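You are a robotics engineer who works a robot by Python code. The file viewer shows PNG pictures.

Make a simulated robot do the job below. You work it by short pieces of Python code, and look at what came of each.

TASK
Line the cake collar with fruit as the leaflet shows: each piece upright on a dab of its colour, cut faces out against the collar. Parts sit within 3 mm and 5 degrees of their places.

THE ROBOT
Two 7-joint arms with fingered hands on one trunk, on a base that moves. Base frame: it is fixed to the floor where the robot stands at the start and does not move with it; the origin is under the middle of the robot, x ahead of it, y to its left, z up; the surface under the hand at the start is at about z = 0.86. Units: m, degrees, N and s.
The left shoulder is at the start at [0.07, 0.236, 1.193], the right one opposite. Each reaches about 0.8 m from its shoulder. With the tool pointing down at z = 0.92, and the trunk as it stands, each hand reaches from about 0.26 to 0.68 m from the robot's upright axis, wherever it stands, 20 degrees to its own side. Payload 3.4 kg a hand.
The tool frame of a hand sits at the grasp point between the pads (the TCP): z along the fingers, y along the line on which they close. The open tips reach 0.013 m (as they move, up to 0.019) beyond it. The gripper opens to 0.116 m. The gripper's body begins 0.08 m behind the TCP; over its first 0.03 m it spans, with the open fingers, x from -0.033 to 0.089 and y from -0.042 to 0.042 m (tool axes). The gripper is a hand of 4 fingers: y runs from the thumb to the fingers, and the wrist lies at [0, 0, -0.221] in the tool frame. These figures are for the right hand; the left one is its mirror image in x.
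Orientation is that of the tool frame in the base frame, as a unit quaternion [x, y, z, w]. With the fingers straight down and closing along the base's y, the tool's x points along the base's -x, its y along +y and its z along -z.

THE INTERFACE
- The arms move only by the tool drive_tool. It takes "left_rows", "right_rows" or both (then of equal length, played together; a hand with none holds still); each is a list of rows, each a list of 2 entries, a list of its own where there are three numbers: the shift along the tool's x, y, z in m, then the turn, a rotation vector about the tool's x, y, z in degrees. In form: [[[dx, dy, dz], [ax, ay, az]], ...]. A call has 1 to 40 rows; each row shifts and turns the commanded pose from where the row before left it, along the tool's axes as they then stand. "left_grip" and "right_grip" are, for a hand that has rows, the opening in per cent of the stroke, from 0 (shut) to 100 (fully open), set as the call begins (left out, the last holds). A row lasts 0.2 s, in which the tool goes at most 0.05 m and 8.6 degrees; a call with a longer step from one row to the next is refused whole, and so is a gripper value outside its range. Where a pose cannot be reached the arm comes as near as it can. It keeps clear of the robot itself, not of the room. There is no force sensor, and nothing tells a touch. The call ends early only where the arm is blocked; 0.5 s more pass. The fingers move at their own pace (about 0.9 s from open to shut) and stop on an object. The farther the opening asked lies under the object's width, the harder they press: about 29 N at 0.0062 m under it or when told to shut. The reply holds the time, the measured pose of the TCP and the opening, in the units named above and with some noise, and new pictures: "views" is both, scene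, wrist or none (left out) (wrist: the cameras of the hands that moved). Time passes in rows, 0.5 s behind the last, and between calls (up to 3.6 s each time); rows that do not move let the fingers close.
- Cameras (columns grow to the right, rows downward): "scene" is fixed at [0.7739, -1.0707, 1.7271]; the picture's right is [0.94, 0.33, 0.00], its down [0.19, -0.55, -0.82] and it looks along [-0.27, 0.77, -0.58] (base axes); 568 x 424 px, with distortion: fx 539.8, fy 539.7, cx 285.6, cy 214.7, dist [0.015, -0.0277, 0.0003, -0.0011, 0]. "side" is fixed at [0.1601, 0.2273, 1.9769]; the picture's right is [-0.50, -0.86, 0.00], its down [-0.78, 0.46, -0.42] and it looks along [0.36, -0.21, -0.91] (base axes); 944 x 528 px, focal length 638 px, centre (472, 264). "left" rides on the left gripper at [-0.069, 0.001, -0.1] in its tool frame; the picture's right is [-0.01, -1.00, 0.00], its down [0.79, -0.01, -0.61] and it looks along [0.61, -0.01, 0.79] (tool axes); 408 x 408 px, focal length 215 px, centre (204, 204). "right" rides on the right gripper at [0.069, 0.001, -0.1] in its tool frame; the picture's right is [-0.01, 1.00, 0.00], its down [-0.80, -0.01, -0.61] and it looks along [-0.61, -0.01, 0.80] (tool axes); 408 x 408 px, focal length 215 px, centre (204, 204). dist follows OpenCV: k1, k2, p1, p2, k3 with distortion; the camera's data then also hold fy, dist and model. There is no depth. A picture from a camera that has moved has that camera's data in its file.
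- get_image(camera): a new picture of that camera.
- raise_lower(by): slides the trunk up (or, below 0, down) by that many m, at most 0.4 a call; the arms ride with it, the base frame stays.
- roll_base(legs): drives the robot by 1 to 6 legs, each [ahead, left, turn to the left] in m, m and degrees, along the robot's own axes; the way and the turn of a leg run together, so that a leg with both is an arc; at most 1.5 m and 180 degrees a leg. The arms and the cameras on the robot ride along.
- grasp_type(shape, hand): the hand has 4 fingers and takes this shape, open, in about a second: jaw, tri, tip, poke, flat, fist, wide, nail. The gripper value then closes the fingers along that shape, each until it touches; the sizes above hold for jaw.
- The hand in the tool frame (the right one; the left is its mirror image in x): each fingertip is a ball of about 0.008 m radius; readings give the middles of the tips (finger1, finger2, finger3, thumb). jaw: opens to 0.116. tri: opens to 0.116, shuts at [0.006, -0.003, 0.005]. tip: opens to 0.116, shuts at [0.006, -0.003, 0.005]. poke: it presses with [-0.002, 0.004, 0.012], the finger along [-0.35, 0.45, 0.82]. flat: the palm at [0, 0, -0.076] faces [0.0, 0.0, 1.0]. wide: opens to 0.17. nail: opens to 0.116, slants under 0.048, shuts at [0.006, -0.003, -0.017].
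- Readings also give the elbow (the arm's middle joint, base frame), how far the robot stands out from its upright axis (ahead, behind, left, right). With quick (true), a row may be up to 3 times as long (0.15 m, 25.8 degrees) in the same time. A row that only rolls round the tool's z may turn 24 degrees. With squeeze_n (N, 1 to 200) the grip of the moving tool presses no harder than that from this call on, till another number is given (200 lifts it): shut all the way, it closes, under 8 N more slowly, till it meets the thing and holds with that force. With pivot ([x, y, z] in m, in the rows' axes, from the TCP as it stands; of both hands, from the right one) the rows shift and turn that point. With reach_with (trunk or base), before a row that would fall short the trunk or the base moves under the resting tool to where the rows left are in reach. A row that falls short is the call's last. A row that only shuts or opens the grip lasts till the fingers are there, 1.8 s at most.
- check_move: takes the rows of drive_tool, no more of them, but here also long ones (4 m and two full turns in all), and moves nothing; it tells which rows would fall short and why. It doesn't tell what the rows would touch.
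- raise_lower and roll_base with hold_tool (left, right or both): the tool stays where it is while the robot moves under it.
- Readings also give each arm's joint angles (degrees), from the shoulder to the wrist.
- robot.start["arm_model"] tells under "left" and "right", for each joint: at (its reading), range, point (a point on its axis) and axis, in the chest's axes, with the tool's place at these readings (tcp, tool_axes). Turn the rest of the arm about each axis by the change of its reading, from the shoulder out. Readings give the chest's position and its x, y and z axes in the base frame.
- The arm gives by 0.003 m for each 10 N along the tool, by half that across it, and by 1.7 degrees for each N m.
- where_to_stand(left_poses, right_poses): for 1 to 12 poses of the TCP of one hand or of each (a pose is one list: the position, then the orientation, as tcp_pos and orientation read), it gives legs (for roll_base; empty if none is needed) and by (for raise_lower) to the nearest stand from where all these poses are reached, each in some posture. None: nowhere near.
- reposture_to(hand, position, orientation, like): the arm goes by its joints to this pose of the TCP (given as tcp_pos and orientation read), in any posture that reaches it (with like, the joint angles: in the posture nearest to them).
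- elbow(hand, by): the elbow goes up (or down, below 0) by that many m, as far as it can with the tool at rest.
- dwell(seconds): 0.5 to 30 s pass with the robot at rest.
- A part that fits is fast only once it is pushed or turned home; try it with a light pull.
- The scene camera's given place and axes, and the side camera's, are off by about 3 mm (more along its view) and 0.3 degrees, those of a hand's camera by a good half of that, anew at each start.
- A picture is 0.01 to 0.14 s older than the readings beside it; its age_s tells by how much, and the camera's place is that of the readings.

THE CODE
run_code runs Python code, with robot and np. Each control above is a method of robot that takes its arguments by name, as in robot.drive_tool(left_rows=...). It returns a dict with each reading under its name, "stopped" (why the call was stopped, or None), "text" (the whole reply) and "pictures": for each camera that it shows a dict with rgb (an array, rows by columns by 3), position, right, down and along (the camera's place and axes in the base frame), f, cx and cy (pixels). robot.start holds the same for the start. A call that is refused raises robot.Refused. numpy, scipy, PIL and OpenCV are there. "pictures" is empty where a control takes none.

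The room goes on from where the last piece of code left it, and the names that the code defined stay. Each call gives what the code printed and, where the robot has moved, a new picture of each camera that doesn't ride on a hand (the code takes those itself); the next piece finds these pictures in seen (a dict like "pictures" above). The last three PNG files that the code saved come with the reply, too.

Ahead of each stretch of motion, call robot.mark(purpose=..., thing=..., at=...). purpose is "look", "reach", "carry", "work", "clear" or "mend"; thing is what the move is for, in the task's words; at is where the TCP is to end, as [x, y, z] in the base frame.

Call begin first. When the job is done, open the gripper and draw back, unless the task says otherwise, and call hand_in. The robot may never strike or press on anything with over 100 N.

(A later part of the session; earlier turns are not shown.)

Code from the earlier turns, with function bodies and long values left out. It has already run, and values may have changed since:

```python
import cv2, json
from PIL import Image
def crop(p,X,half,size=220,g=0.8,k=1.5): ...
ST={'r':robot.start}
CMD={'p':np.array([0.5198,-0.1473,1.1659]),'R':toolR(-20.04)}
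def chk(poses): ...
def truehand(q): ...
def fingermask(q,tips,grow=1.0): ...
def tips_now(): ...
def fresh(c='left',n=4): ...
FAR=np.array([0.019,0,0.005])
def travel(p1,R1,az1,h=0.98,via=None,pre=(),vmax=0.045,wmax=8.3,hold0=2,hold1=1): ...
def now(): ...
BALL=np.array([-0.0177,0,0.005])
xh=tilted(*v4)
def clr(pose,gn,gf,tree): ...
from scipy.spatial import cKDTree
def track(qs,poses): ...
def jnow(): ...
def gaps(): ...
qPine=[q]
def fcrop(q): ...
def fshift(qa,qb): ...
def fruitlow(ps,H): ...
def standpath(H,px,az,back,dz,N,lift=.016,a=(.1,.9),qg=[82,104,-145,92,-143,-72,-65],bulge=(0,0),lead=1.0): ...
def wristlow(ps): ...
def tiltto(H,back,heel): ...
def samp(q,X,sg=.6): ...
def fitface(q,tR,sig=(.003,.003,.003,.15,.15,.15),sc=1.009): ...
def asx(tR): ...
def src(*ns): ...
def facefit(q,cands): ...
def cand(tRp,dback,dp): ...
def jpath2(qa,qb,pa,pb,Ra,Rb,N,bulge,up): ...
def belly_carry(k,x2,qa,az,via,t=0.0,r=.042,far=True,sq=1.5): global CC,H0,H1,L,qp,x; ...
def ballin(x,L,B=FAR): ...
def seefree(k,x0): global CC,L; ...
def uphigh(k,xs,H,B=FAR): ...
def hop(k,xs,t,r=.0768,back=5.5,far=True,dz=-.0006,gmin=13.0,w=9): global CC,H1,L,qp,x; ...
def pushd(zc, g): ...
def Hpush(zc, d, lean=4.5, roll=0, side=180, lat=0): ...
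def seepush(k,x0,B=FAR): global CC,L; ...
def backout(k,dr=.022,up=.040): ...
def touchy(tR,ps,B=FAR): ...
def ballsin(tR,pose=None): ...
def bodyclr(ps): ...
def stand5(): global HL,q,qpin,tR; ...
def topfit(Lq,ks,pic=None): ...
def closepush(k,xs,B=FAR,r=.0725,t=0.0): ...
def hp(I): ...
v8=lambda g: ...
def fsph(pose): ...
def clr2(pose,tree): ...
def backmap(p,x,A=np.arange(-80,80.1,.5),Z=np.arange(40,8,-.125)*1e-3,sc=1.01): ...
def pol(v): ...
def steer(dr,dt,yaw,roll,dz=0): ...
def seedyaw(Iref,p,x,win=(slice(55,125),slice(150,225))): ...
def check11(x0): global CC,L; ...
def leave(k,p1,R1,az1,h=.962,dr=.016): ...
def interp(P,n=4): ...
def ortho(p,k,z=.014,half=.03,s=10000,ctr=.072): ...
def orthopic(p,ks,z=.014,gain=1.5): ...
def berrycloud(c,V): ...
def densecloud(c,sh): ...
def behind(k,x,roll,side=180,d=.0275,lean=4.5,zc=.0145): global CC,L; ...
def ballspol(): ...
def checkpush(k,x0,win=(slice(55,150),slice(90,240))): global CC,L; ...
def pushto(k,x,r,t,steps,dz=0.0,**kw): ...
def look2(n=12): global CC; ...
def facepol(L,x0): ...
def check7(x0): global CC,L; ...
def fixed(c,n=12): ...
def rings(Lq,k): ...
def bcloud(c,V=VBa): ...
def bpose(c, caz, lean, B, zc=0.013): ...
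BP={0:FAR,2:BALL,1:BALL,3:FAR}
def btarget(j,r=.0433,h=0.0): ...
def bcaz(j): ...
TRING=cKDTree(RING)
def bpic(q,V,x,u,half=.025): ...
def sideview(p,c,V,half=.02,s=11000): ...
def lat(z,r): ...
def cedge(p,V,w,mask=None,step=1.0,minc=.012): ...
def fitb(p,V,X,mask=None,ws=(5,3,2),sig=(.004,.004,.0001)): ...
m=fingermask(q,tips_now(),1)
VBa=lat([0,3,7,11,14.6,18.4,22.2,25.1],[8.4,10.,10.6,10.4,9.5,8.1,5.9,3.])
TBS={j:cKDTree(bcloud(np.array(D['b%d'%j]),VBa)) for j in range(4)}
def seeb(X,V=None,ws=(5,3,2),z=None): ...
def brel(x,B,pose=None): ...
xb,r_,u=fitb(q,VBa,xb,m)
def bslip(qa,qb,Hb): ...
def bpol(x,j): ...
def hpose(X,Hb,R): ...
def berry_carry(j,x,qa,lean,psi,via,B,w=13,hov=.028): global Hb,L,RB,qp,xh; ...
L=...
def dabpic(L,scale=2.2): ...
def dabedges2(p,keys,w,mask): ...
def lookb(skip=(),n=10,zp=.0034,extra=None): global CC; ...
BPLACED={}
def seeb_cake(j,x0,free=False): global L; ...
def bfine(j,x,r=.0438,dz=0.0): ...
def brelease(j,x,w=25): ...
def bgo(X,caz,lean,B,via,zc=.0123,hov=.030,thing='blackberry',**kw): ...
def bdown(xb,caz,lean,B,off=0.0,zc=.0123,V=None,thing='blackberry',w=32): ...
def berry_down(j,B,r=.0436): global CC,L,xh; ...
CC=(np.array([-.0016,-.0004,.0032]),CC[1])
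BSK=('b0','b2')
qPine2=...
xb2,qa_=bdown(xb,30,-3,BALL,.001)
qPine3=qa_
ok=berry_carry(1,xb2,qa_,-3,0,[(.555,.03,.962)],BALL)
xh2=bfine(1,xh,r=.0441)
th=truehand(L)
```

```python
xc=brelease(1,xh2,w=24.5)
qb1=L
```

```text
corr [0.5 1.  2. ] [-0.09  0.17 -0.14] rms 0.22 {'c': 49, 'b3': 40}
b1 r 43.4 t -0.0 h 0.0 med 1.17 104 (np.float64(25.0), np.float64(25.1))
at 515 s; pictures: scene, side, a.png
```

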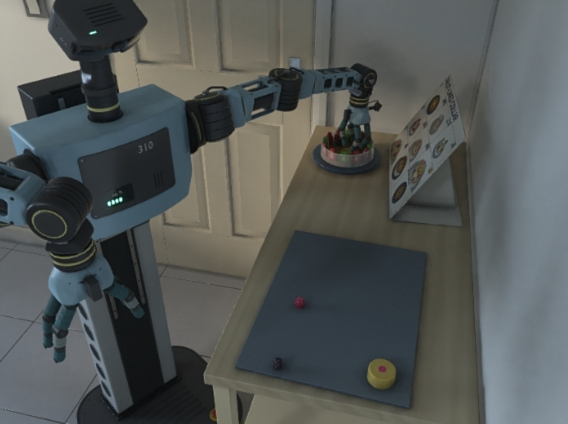

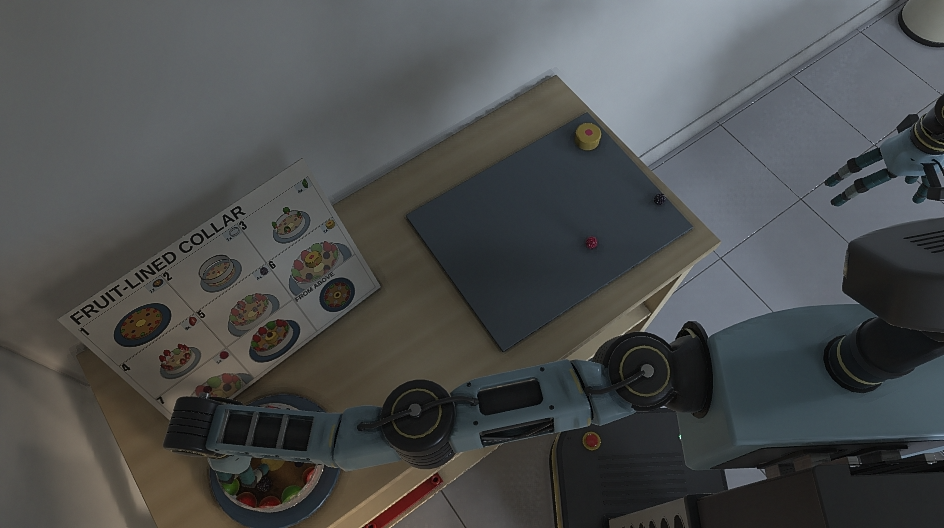

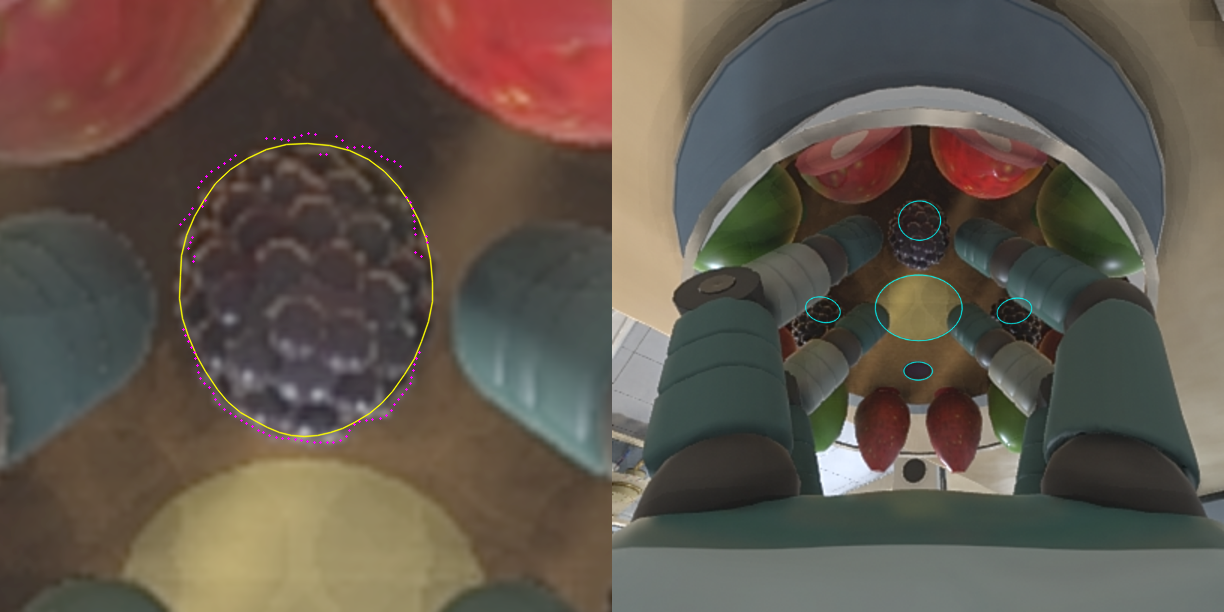

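```python
BPLACED[1]=xc; BSK+=('b1',); TBS[1]=cKDTree(bcloud(xc,VBa))
X3=np.array([.532,-.4265,.8679])
for caz in (20,35,50):
    ps=bpose(X3,caz,-2.5,FAR,.0123);p1,R1=bpose(X3+[0,0,.03],caz,-2.5,FAR,.0123)
    p0,R0=now();P=travel(p1,R1,caz,h=.962,via=[(.555,.03,.962)],pre=[(p0+[0,0,.005],R0),(p0+[0,0,.020],R0)],hold0=1,hold1=1,vmax=.049)
    o=track(jnow(),P+[ps]);print(caz,len(P),chk(P+[ps])[:60],o[-1][0].round())
```

```text
20 25 every row is in reach [ 83.  20. -96.  79. -97.  82.  19.]
35 24 every row is in reach [ 83.  20. -96.  80. -97.  83.  34.]
50 24 every row is in reach [ 83.  21. -96.  81. -96.  83.  49.]
at 515 s; pictures: scene, side
```

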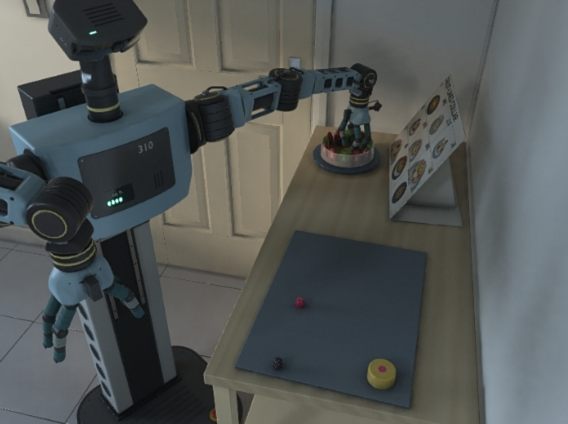

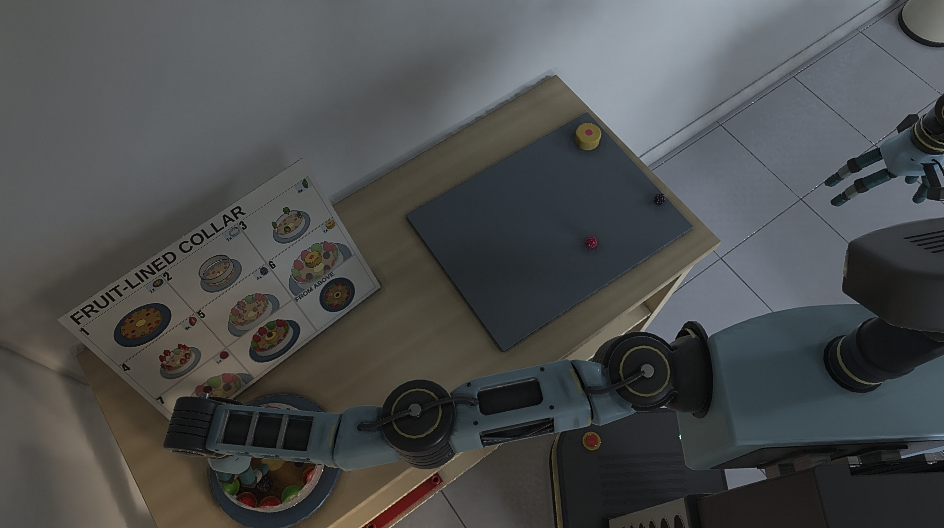

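```python
if bgo(X3,50.45,-2.5,FAR,[(.555,.03,.962)]):
    xb,qb=seeb(X3,ws=(8,5,3,2))
```

```text
24 every row is in reach J4max 126.0 [ 83.  21. -96.  81. -96.  83.  50.] clear 9.5
t 520.6 stop None p [ 0.5437 -0.4125  0.9171] camaz 50.31 z [ 0.0294  0.0315 -0.9991] w 0.0242 q [87.6, 22.2, -96.4, 84.7, -93.2, 84.2, 51.1] base [0.0649, -0.2343, -28.1] chest [0.071, -0.2368, 1.1935]
   err mm [-0.2 -0.5  1.1] deg [-0.12 -0.09 -0.14]
berry [ 534.8 -429.2  867.6] med 0.59 91
at 521 s; pictures: scene, side, a.png
```

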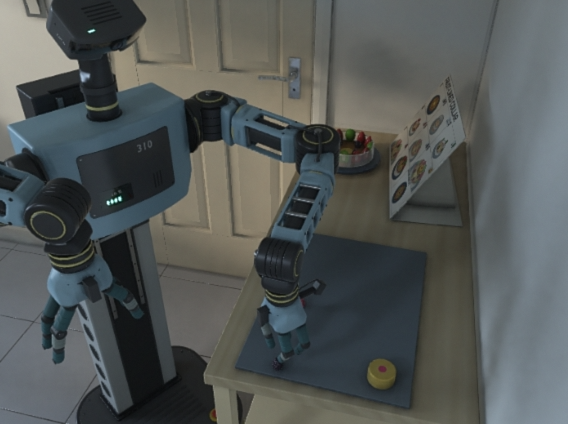

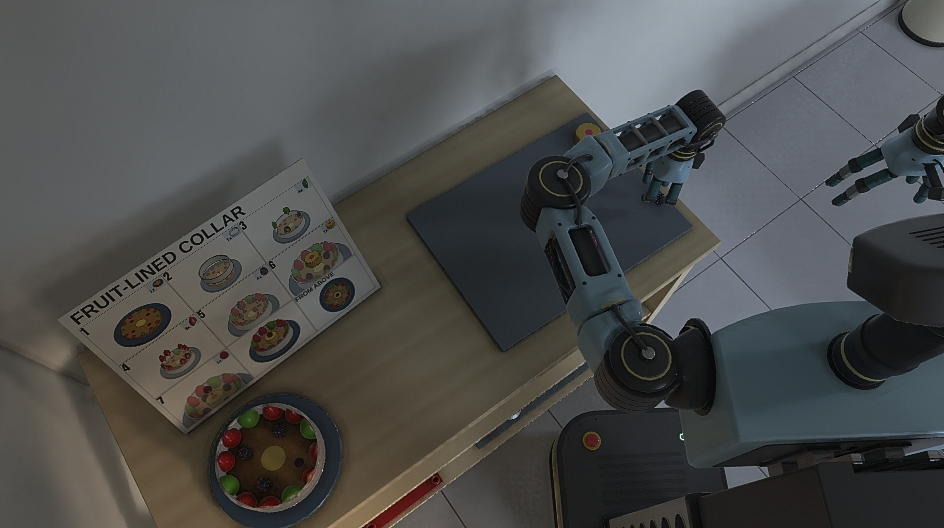

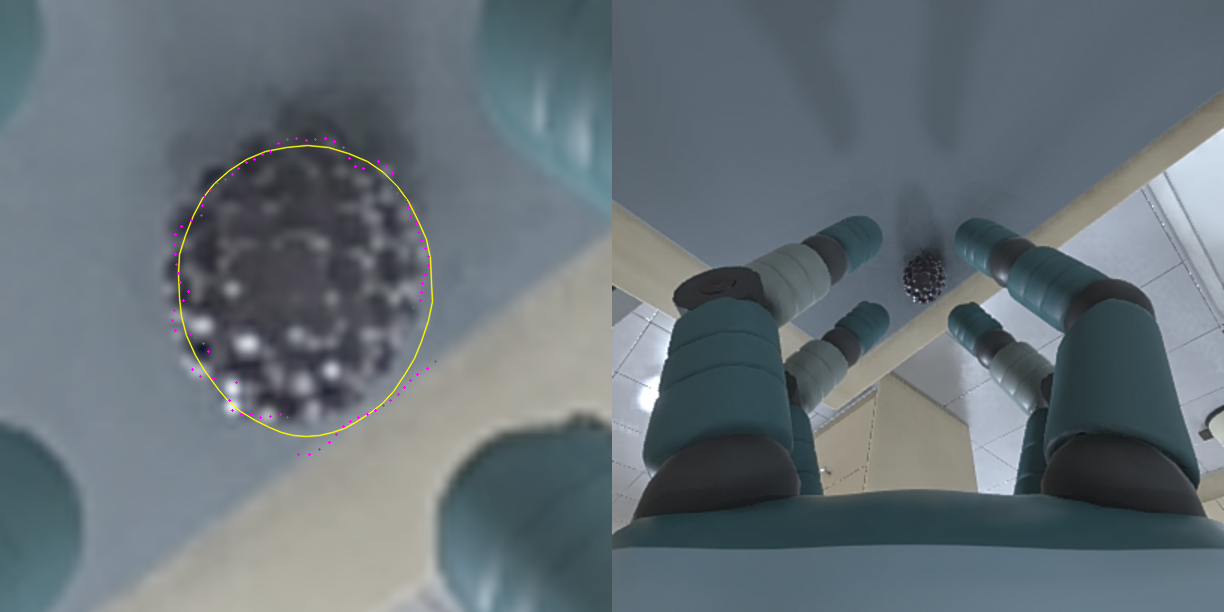

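```python
import scipy.ndimage as ndi
def tablemask(q,d=3):
    im=q['rgb'].astype(float);return ndi.binary_dilation(ndi.binary_opening((im[...,0]-im[...,2]>3)&(im.sum(2)>330),iterations=2),iterations=d)
m=fingermask(qb,tips_now(),1)|tablemask(qb,4)
xb,r_,u=fitb(qb,VBa,xb,m,ws=(3,2,2));print(xb,r_,len(u))
Image.fromarray(bpic(qb,VBa,xb,u)).save('a.png')
```

```text
Traceback (most recent call last):
  File "code343", line 4, in <module>
    m=fingermask(qb,tips_now(),1)|tablemask(qb,4)
      ~~~~~~~~~~~~~~~~~~~~~~~~~~~^~~~~~~~~~~~~~~~
ValueError: operands could not be broadcast together with shapes (816,816) (408,408)
at 521 s; pictures: none, as the robot has not moved
```

```python
def tablemask(q,d=3):
    im=q['rgb'].astype(float);k=ndi.binary_dilation(ndi.binary_opening((im[...,0]-im[...,2]>3)&(im.sum(2)>330),iterations=2),iterations=d);return np.kron(k,np.ones((2,2),bool))
m=fingermask(qb,tips_now(),1)|tablemask(qb,4)
xb,r_,u=fitb(qb,VBa,xb,m,ws=(3,2,2));print(xb,r_,len(u))
Image.fromarray(bpic(qb,VBa,xb,u)).save('a.png')
```

```text
[ 0.5348 -0.4291  0.8676] 0.5747398568729096 91
at 521 s; pictures: a.png
```

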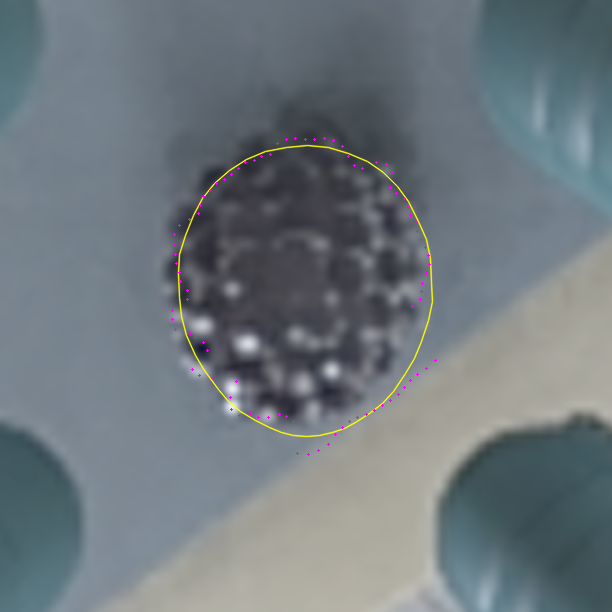

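```python
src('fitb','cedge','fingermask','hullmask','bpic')
print(tablemask(qb,4).sum(), qb['rgb'][200,225], qb['rgb'][205,218])
```

```text
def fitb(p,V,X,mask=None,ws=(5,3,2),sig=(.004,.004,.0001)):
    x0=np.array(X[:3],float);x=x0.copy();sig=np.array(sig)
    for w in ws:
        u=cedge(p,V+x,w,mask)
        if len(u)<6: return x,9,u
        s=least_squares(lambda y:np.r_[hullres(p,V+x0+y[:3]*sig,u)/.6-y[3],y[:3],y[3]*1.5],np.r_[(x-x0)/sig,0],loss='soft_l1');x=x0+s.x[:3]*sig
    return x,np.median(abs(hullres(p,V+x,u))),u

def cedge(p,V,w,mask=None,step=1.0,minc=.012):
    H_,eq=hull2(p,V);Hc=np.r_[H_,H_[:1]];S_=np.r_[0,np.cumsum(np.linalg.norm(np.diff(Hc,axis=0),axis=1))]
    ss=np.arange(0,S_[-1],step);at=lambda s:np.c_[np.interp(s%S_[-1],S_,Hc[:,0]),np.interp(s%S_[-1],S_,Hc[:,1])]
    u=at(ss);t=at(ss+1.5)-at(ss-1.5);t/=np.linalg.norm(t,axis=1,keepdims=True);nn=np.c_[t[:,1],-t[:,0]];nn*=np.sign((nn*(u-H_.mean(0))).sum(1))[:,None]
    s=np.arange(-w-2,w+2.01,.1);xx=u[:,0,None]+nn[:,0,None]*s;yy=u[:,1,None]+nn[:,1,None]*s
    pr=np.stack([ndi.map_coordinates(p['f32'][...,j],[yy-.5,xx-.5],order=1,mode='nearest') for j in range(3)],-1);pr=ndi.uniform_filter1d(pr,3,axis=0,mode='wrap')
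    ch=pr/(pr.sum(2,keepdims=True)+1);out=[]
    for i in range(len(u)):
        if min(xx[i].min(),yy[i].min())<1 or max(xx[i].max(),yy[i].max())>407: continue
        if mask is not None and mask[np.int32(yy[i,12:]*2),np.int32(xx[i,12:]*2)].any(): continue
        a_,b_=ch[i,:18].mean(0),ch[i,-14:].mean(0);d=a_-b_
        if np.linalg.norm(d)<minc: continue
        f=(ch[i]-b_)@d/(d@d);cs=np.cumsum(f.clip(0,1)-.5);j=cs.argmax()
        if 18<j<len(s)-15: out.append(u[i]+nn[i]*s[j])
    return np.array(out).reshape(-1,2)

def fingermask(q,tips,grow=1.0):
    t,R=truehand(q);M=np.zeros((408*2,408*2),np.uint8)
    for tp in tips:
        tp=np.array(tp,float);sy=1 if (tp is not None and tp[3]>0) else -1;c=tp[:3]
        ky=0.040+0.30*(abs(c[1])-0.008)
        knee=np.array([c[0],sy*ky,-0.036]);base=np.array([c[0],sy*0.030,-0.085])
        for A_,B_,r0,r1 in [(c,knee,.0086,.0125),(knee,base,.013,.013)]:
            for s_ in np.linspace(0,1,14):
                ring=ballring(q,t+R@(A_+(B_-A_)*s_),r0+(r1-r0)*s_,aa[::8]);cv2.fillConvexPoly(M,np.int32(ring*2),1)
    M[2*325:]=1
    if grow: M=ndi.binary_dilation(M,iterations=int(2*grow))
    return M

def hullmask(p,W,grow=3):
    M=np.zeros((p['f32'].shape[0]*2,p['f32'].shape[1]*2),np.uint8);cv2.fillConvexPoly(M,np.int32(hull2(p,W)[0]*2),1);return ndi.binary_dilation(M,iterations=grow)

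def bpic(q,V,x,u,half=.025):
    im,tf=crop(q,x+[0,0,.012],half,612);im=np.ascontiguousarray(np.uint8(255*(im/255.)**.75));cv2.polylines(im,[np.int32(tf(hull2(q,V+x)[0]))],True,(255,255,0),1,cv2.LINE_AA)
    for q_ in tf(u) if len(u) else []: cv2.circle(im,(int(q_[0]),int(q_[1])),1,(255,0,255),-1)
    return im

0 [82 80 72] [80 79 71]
at 521 s; pictures: none, as the robot has not moved
```

```python
def tablemask(q,d=3):
    im=q['rgb'].astype(float);k=ndi.binary_dilation(ndi.binary_opening((im[...,0]-im[...,2]>3)&(im.sum(2)>190),iterations=2),iterations=d);return np.kron(k,np.ones((2,2),bool))
m=fingermask(qb,tips_now(),1)|tablemask(qb,1)
xb,r_,u=fitb(qb,VBa,xb,m,ws=(3,2,2));print(xb,r_,len(u))
Image.fromarray(bpic(qb,VBa,xb,u)).save('a.png')
```

```text
[ 0.5349 -0.4284  0.8676] 0.5759005149310497 78
at 521 s; pictures: a.png
```

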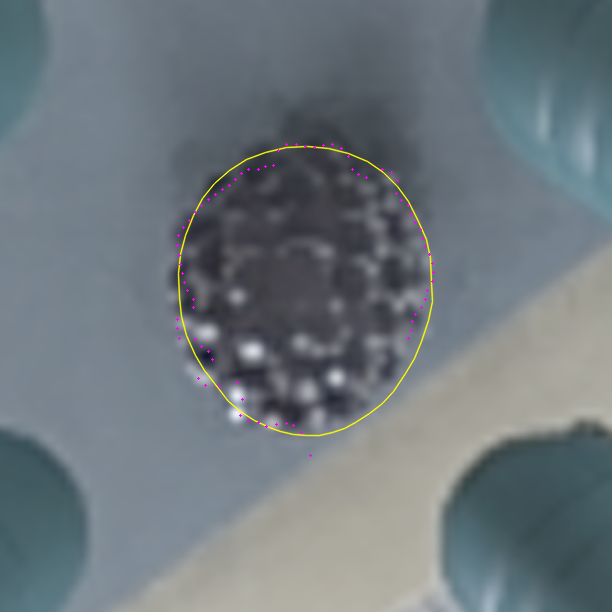

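```python
xb2,qa_=bdown(xb,50.45,-2.5,FAR,0.0)
m=fingermask(qa_,tips_now(),1)|tablemask(qa_,1)
xb2b,r_,u=fitb(qa_,VBa,xb2,m,ws=(3,2,2));print(xb2b,r_,len(u),brel(xb2b,FAR))
Image.fromarray(bpic(qa_,VBa,xb2b,u)).save('b.png')
```

```text
t 522.4 stop None p [ 0.5473 -0.4137  0.8883] camaz 50.42 z [ 0.0275  0.0306 -0.9992] w 0.0315 q [85.6, 21.0, -98.8, 82.1, -94.4, 80.8, 50.2] base [0.065, -0.2343, -28.1] chest [0.0707, -0.2378, 1.1926]
   err mm [0.4 0.2 2.4] deg [-0.17  0.01 -0.04]
berry [ 534.2 -428.4  867.2] med 1.10 113
balls rel berry (tool x, y, height) [-0.5 -0.2 12.9] (np.float64(30.7), np.float64(31.8))
[ 0.5342 -0.4286  0.8672] 0.9068625767357901 86 [-0.7 -0.1 12.9]
at 522 s; pictures: scene, side, a.png, b.png
```

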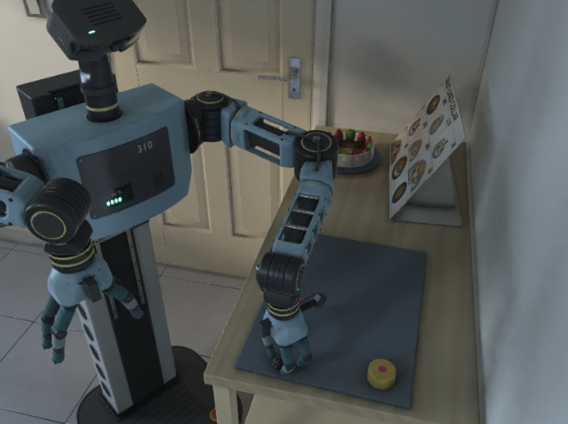

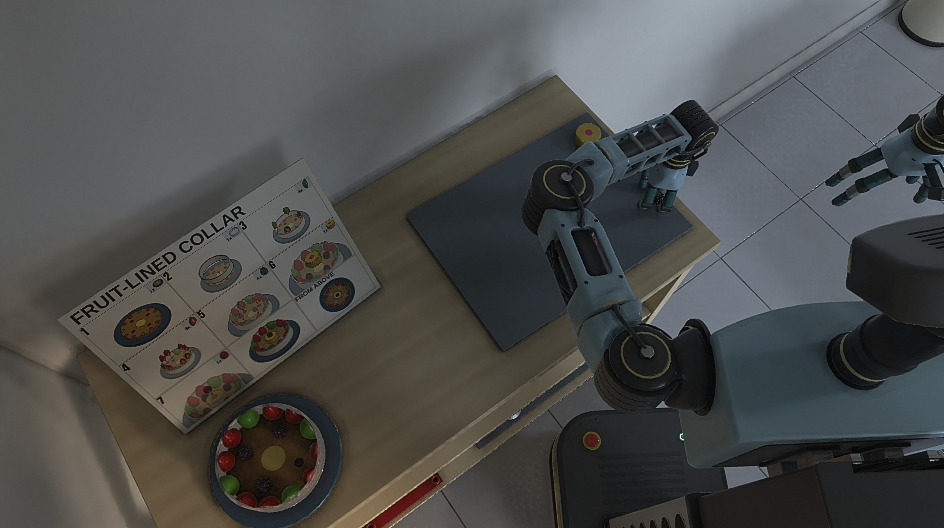

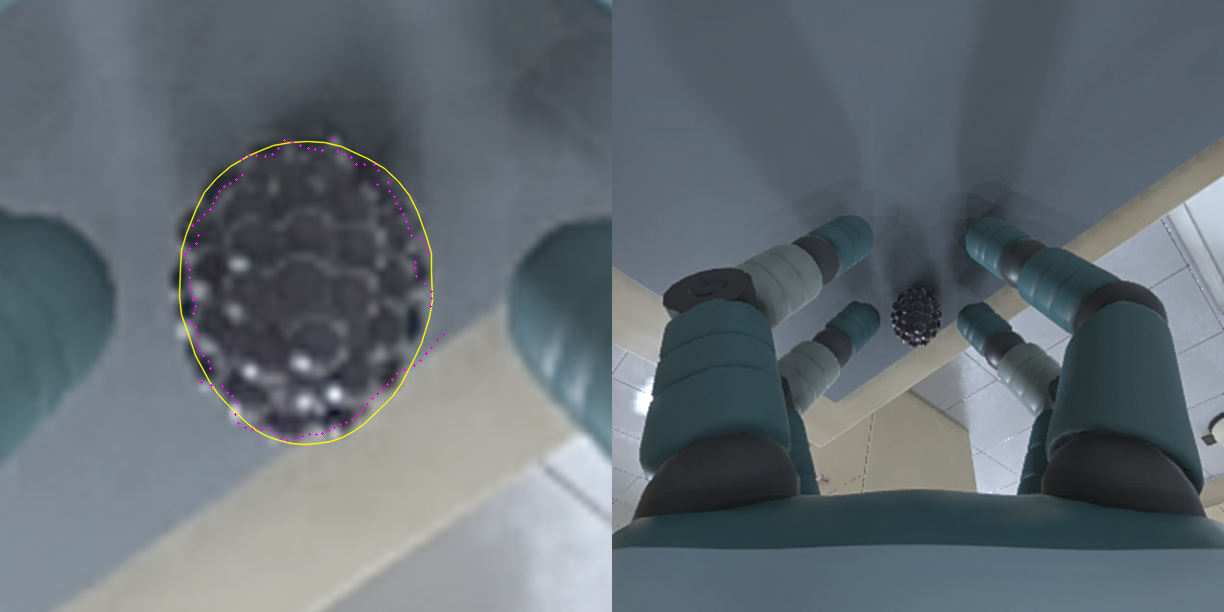

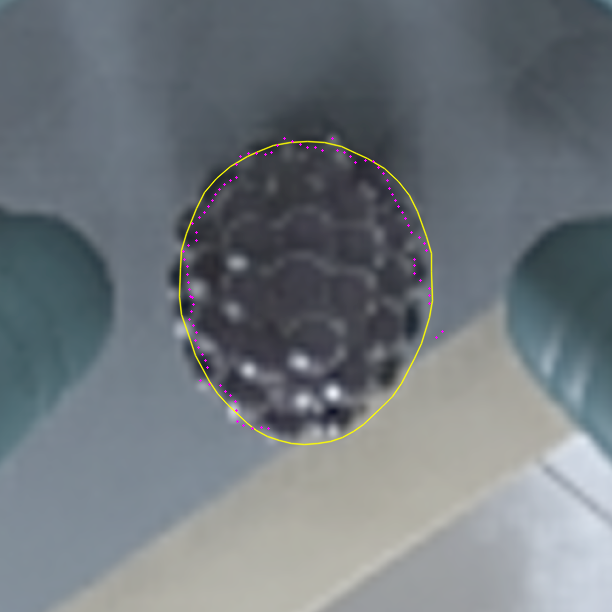

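```python
print(bcaz(3,0,FAR) if True else '')
```

```text
Traceback (most recent call last):
  File "code348", line 1, in <module>
    print(bcaz(3,0,FAR) if True else '')
          ~~~~^^^^^^^^^
TypeError: bcaz() takes 1 positional argument but 3 were given
at 522 s; pictures: none, as the robot has not moved
```

```python
print(bcaz(3), BP[3] is FAR)
ok=berry_carry(3,xb2b,qa_,-2.5,0,[(.555,.03,.962)],FAR)
print(ok)
```

```text
50.4472575944024 True
pinch (np.float64(14.5), np.float64(17.3))
slip px [1.5 0.5] ncc 0.75
slip px [0. 0.] ncc 0.96
lifted (np.float64(14.5), np.float64(17.3))
t 533.9 stop None p [0.4426 0.4118 0.9323] camaz 50.31 z [ 0.0284  0.0288 -0.9992] w 0.019 q [98.2, 132.8, -96.7, 70.1, -95.5, 85.1, -73.9] base [0.065, -0.2343, -28.1] chest [0.0685, -0.2347, 1.198]
   err mm [ 1.7 -0.1 -0.6] deg [-0.27 -0.03 -0.14]
corr [ 0.4 -0.9  1.7] [-0.09  0.16 -0.18] rms 0.15 {'c': 66, 'b3': 33}
b3 r 44.9 t 1.1 h 27.7 -> b3 r 44.9 t 1.2 h 27.7 med 0.57 72 (np.float64(14.5), np.float64(17.3))
slip px [ 1. -1.] ncc 0.80
True
at 534 s; pictures: scene, side, a.png
```

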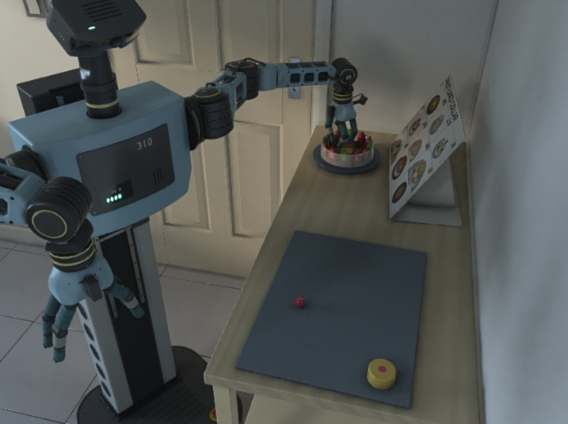

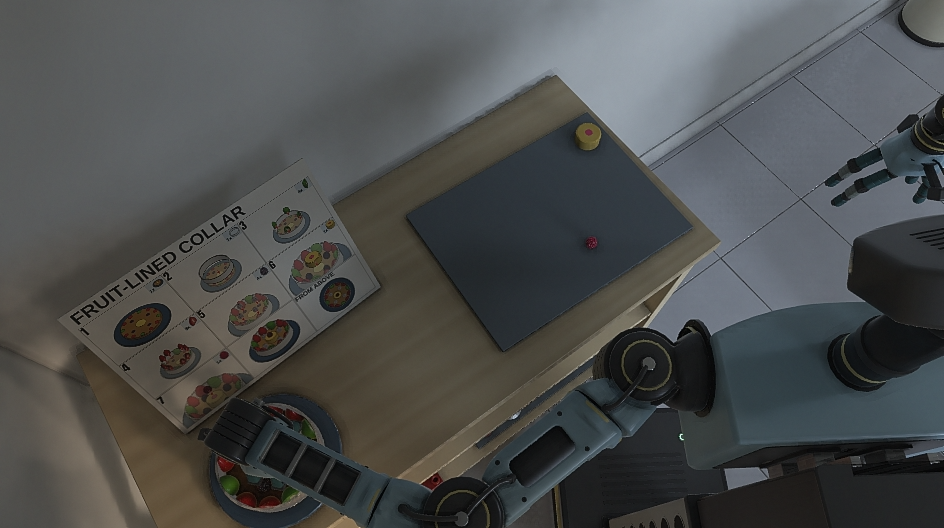

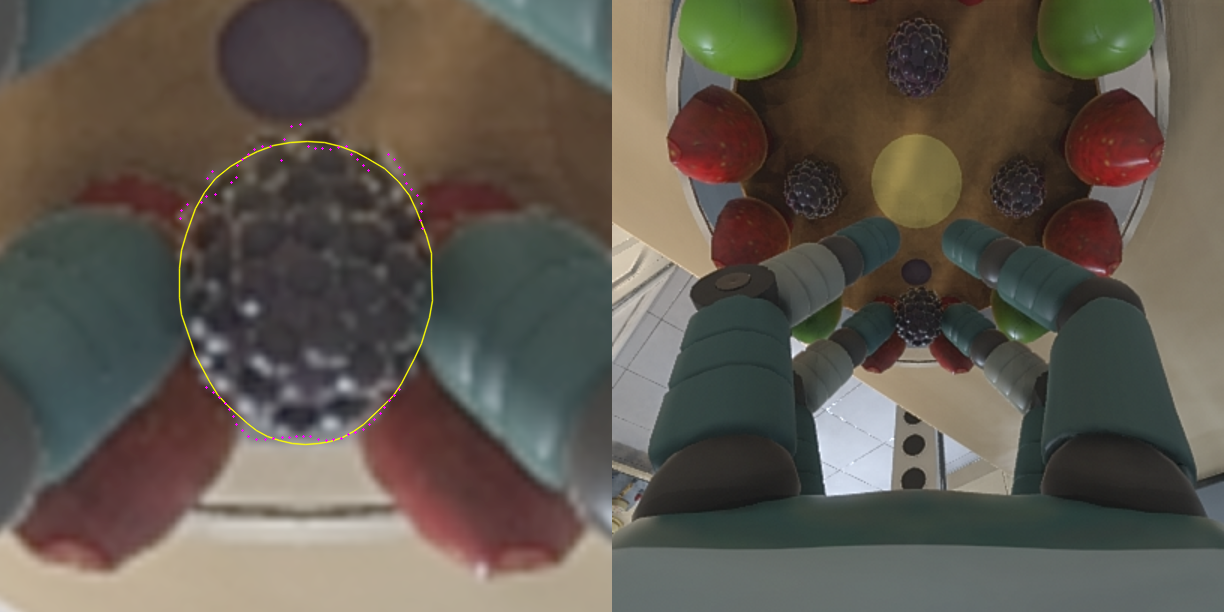

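```python
Lh3=L;ims=[]
m=fingermask(L,tips_now(),1)
for j in (0,1,2):
    x,r_,u=fitb(L,VBa,BPLACED[j],m,ws=(4,2.5,2),sig=(.003,.003,.0001));print(bpol(BPLACED[j],j),'->',bpol(x,j),'med %.2f'%r_,len(u));ims.append(cv2.resize(bpic(L,VBa,x,u),(408,408)))
Image.fromarray(np.hstack(ims)).save('c.png')
berry_down(3,FAR,r=.0436)
```

```text
b0 r 43.2 t 0.7 h -0.0 -> b0 r 42.0 t 0.5 h -0.0 med 0.46 116
b1 r 43.4 t -0.0 h 0.0 -> b1 r 43.1 t -0.3 h 0.0 med 0.49 148
b2 r 42.5 t -0.2 h 0.0 -> b2 r 43.1 t 0.3 h 0.0 med 0.77 117
clear [24.5 25.   3.6  3.5] 0.8 [4.4, 3.7, 35.7]
t 535.0 stop None p [0.4419 0.4133 0.9045] camaz 50.31 z [ 0.0276  0.0306 -0.9992] w 0.0189 q [100.1, 132.3, -101.7, 68.5, -95.3, 81.4, -74.4] base [0.065, -0.2343, -28.1] chest [0.0686, -0.2347, 1.198]
   err mm [ 1.2 -0.4  1. ] deg [-0.17  0.02 -0.14]
corr [ 0.6 -2.   3.9] [-0.11  0.16 -0.17] rms 0.13 {'c': 53}
b3 r 44.3 t 0.8 h 0.5 -> b3 r 44.0 t 0.1 h 0.5 med 0.42 73 (np.float64(14.5), np.float64(17.3)) open clear [21.8 20.8  1.7  0.2]
at 535 s; pictures: scene, side, c.png, b.png
```

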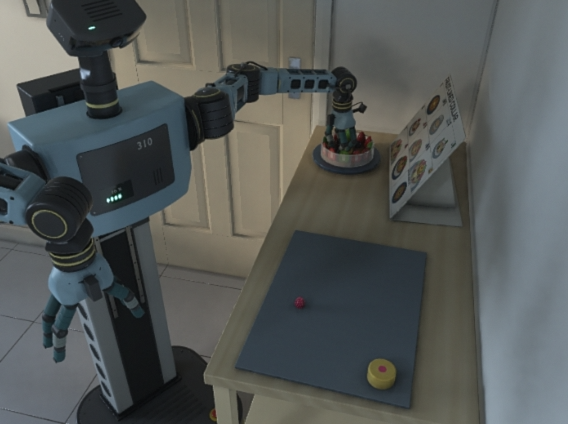

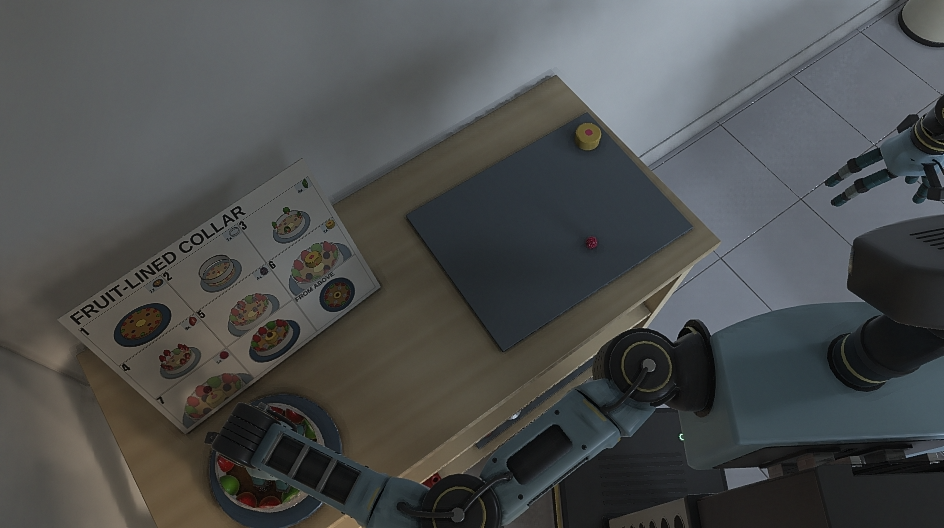

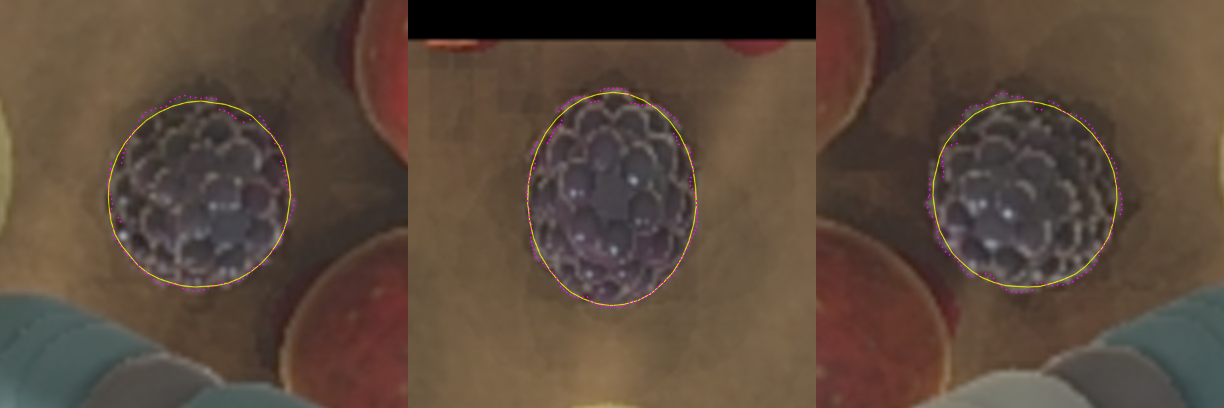

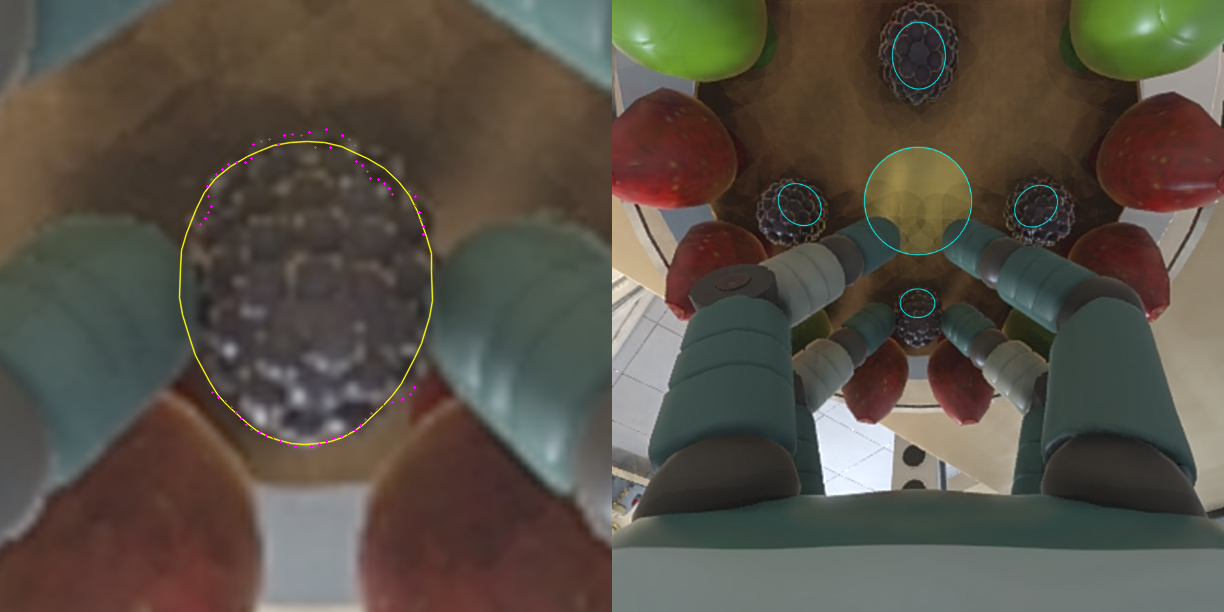

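```python
xc=brelease(3,xh,w=23.5)
th=truehand(L);print(clr(th,*gaps(),TRING),ST['p'],CMD['p'])
```

```text
corr [ 0.7 -1.9  3.5] [-0.11  0.16 -0.17] rms 0.13 {'c': 57}
b3 r 44.6 t 0.5 h -0.0 med 0.54 82 (np.float64(22.6), np.float64(24.9))
[22.5 21.3  1.6  0.1] [0.4421 0.4134 0.9041] [0.4407 0.4137 0.9035]
at 536 s; pictures: scene, side, a.png
```

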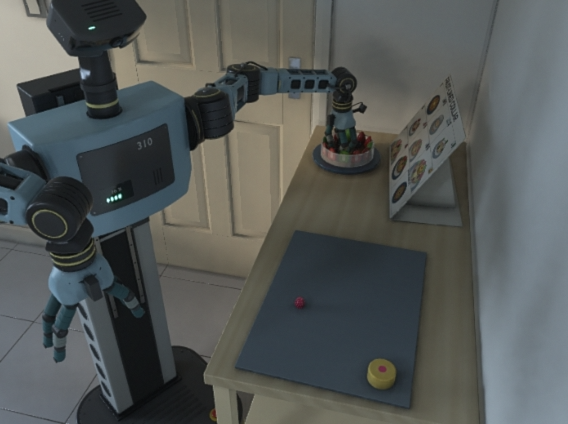

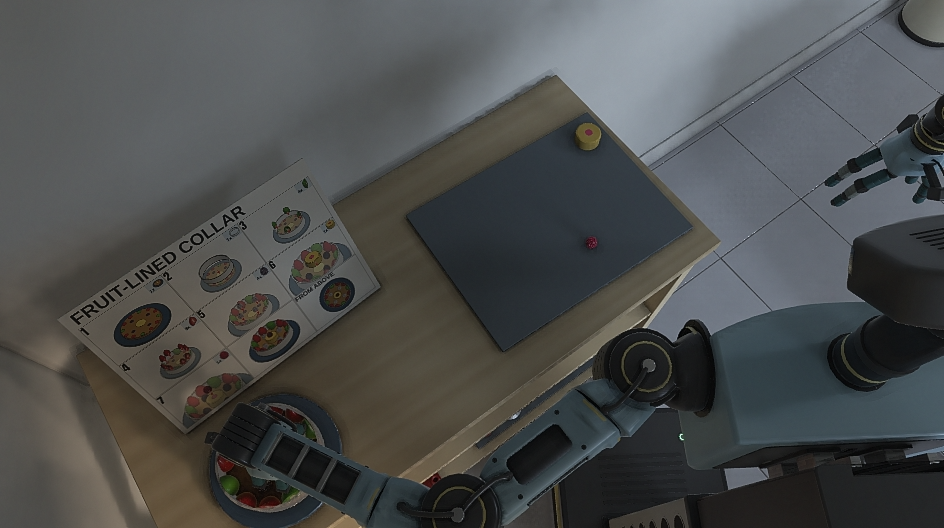

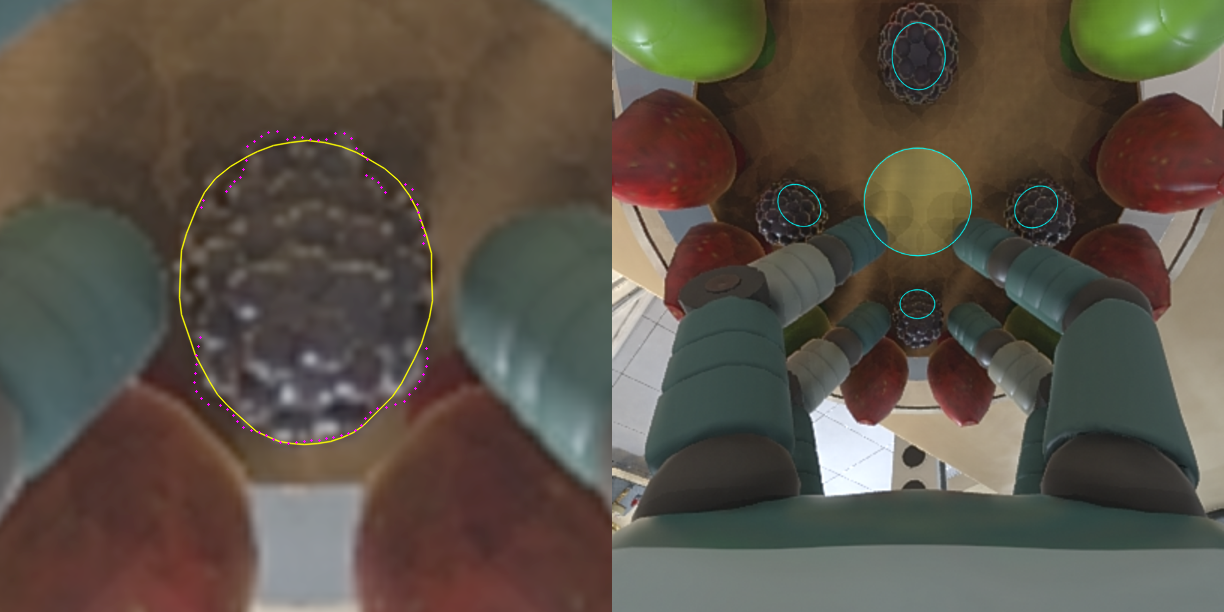

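```python
BPLACED[3]=xc; BSK+=('b3',); TBS[3]=cKDTree(bcloud(xc,VBa))
for j in (0,1,2):
    x,r_,u=fitb(Lh3,VBa,BPLACED[j],None,ws=(4,2.5,2),sig=(.003,.003,.0001));BPLACED[j]=x;TBS[j]=cKDTree(bcloud(x,VBa))
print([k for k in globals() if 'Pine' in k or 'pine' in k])
XP=np.array([.728,-.3885,.8678])
ims=[]
for q in [v for k,v in globals().items() if k.startswith('qPine')]:
    im,tf=crop(q,XP+[0,0,.015],.045,408);ims.append(np.uint8(255*(im/255.)**.75));print(q['position'])
for c in ('scene','side'):
    q=fresh(c,8);im,tf=crop(q,XP+[0,0,.015],.045,408);ims.append(np.uint8(255*(im/255.)**.75))
Image.fromarray(np.hstack(ims)).save('a.png')
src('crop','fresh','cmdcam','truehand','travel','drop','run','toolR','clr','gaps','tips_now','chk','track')
```

```text
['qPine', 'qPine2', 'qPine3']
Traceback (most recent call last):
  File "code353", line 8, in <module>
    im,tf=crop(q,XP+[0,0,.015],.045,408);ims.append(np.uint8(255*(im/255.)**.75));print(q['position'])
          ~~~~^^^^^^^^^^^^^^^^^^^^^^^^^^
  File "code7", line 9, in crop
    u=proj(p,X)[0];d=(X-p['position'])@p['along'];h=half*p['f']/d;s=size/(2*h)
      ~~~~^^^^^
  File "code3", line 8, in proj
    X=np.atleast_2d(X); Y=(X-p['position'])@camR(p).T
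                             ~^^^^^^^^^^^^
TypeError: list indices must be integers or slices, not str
at 536 s; pictures: none, as the robot has not moved
```

```python
print(type(qPine),len(qPine),[type(v) for v in qPine])
QP=[v for v in qPine if isinstance(v,dict)]+[qPine2,qPine3]
ims=[]
for q in QP:
    im,tf=crop(q,XP+[0,0,.015],.045,408);ims.append(np.uint8(255*(im/255.)**.75));print(q['position'])
for c in ('scene','side'):
    q=fresh(c,8);im,tf=crop(q,XP+[0,0,.015],.045,408);ims.append(np.uint8(255*(im/255.)**.75))
Image.fromarray(np.hstack(ims)).save('a.png')
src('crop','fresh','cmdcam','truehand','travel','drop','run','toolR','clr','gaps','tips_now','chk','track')
```

```text
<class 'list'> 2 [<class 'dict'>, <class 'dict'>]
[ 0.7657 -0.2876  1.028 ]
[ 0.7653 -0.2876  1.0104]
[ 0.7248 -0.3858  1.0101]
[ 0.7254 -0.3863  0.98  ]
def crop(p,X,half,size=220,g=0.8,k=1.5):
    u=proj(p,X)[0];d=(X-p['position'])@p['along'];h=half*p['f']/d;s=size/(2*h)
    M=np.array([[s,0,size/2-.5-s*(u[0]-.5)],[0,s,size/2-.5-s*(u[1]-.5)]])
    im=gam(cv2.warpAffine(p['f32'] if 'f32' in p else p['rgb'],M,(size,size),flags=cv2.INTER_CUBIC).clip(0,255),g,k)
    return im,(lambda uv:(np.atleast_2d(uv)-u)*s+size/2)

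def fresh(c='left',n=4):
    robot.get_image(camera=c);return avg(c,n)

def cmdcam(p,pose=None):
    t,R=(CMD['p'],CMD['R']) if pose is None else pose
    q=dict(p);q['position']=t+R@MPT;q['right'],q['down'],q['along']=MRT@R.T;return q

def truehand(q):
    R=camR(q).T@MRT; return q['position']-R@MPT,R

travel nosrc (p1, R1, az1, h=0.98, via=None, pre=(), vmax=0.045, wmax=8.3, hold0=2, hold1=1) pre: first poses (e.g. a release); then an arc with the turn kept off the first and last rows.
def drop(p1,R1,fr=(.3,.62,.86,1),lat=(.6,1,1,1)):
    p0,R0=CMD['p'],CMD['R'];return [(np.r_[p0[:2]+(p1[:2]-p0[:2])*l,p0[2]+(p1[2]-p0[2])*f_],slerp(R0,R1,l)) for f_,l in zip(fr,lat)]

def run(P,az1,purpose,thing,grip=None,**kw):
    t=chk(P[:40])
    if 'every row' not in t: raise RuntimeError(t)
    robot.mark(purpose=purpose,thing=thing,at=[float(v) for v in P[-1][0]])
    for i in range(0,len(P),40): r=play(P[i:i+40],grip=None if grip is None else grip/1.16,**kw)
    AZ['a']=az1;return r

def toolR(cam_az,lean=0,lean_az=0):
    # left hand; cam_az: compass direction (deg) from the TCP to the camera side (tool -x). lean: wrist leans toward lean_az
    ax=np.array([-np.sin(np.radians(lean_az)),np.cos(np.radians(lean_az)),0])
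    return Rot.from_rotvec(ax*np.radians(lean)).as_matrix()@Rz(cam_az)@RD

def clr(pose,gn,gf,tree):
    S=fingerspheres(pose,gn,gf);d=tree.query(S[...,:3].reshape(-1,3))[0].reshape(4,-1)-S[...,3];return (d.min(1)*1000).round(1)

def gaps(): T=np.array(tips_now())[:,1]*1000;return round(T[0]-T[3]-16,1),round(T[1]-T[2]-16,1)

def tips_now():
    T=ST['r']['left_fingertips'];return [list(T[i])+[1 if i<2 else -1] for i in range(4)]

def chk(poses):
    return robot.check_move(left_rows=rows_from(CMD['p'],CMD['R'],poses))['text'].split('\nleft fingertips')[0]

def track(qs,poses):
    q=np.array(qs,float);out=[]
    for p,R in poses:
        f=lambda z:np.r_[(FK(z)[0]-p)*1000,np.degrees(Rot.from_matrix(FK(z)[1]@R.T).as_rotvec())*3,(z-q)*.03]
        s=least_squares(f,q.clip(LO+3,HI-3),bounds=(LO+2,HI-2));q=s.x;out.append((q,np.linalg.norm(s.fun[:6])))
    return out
at 536 s; pictures: none, as the robot has not moved
```

View a.png

```text
The path a.png is not an absolute path, it should start with `/`. Maybe you meant /a.png?
```

```python
Image.fromarray(np.vstack([np.hstack(ims[:3]),np.hstack(ims[3:6])])).save('b.png');import os;print(os.getcwd())
```

```text
/workdir/runs/start0
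at 536 s; pictures: b.png
```

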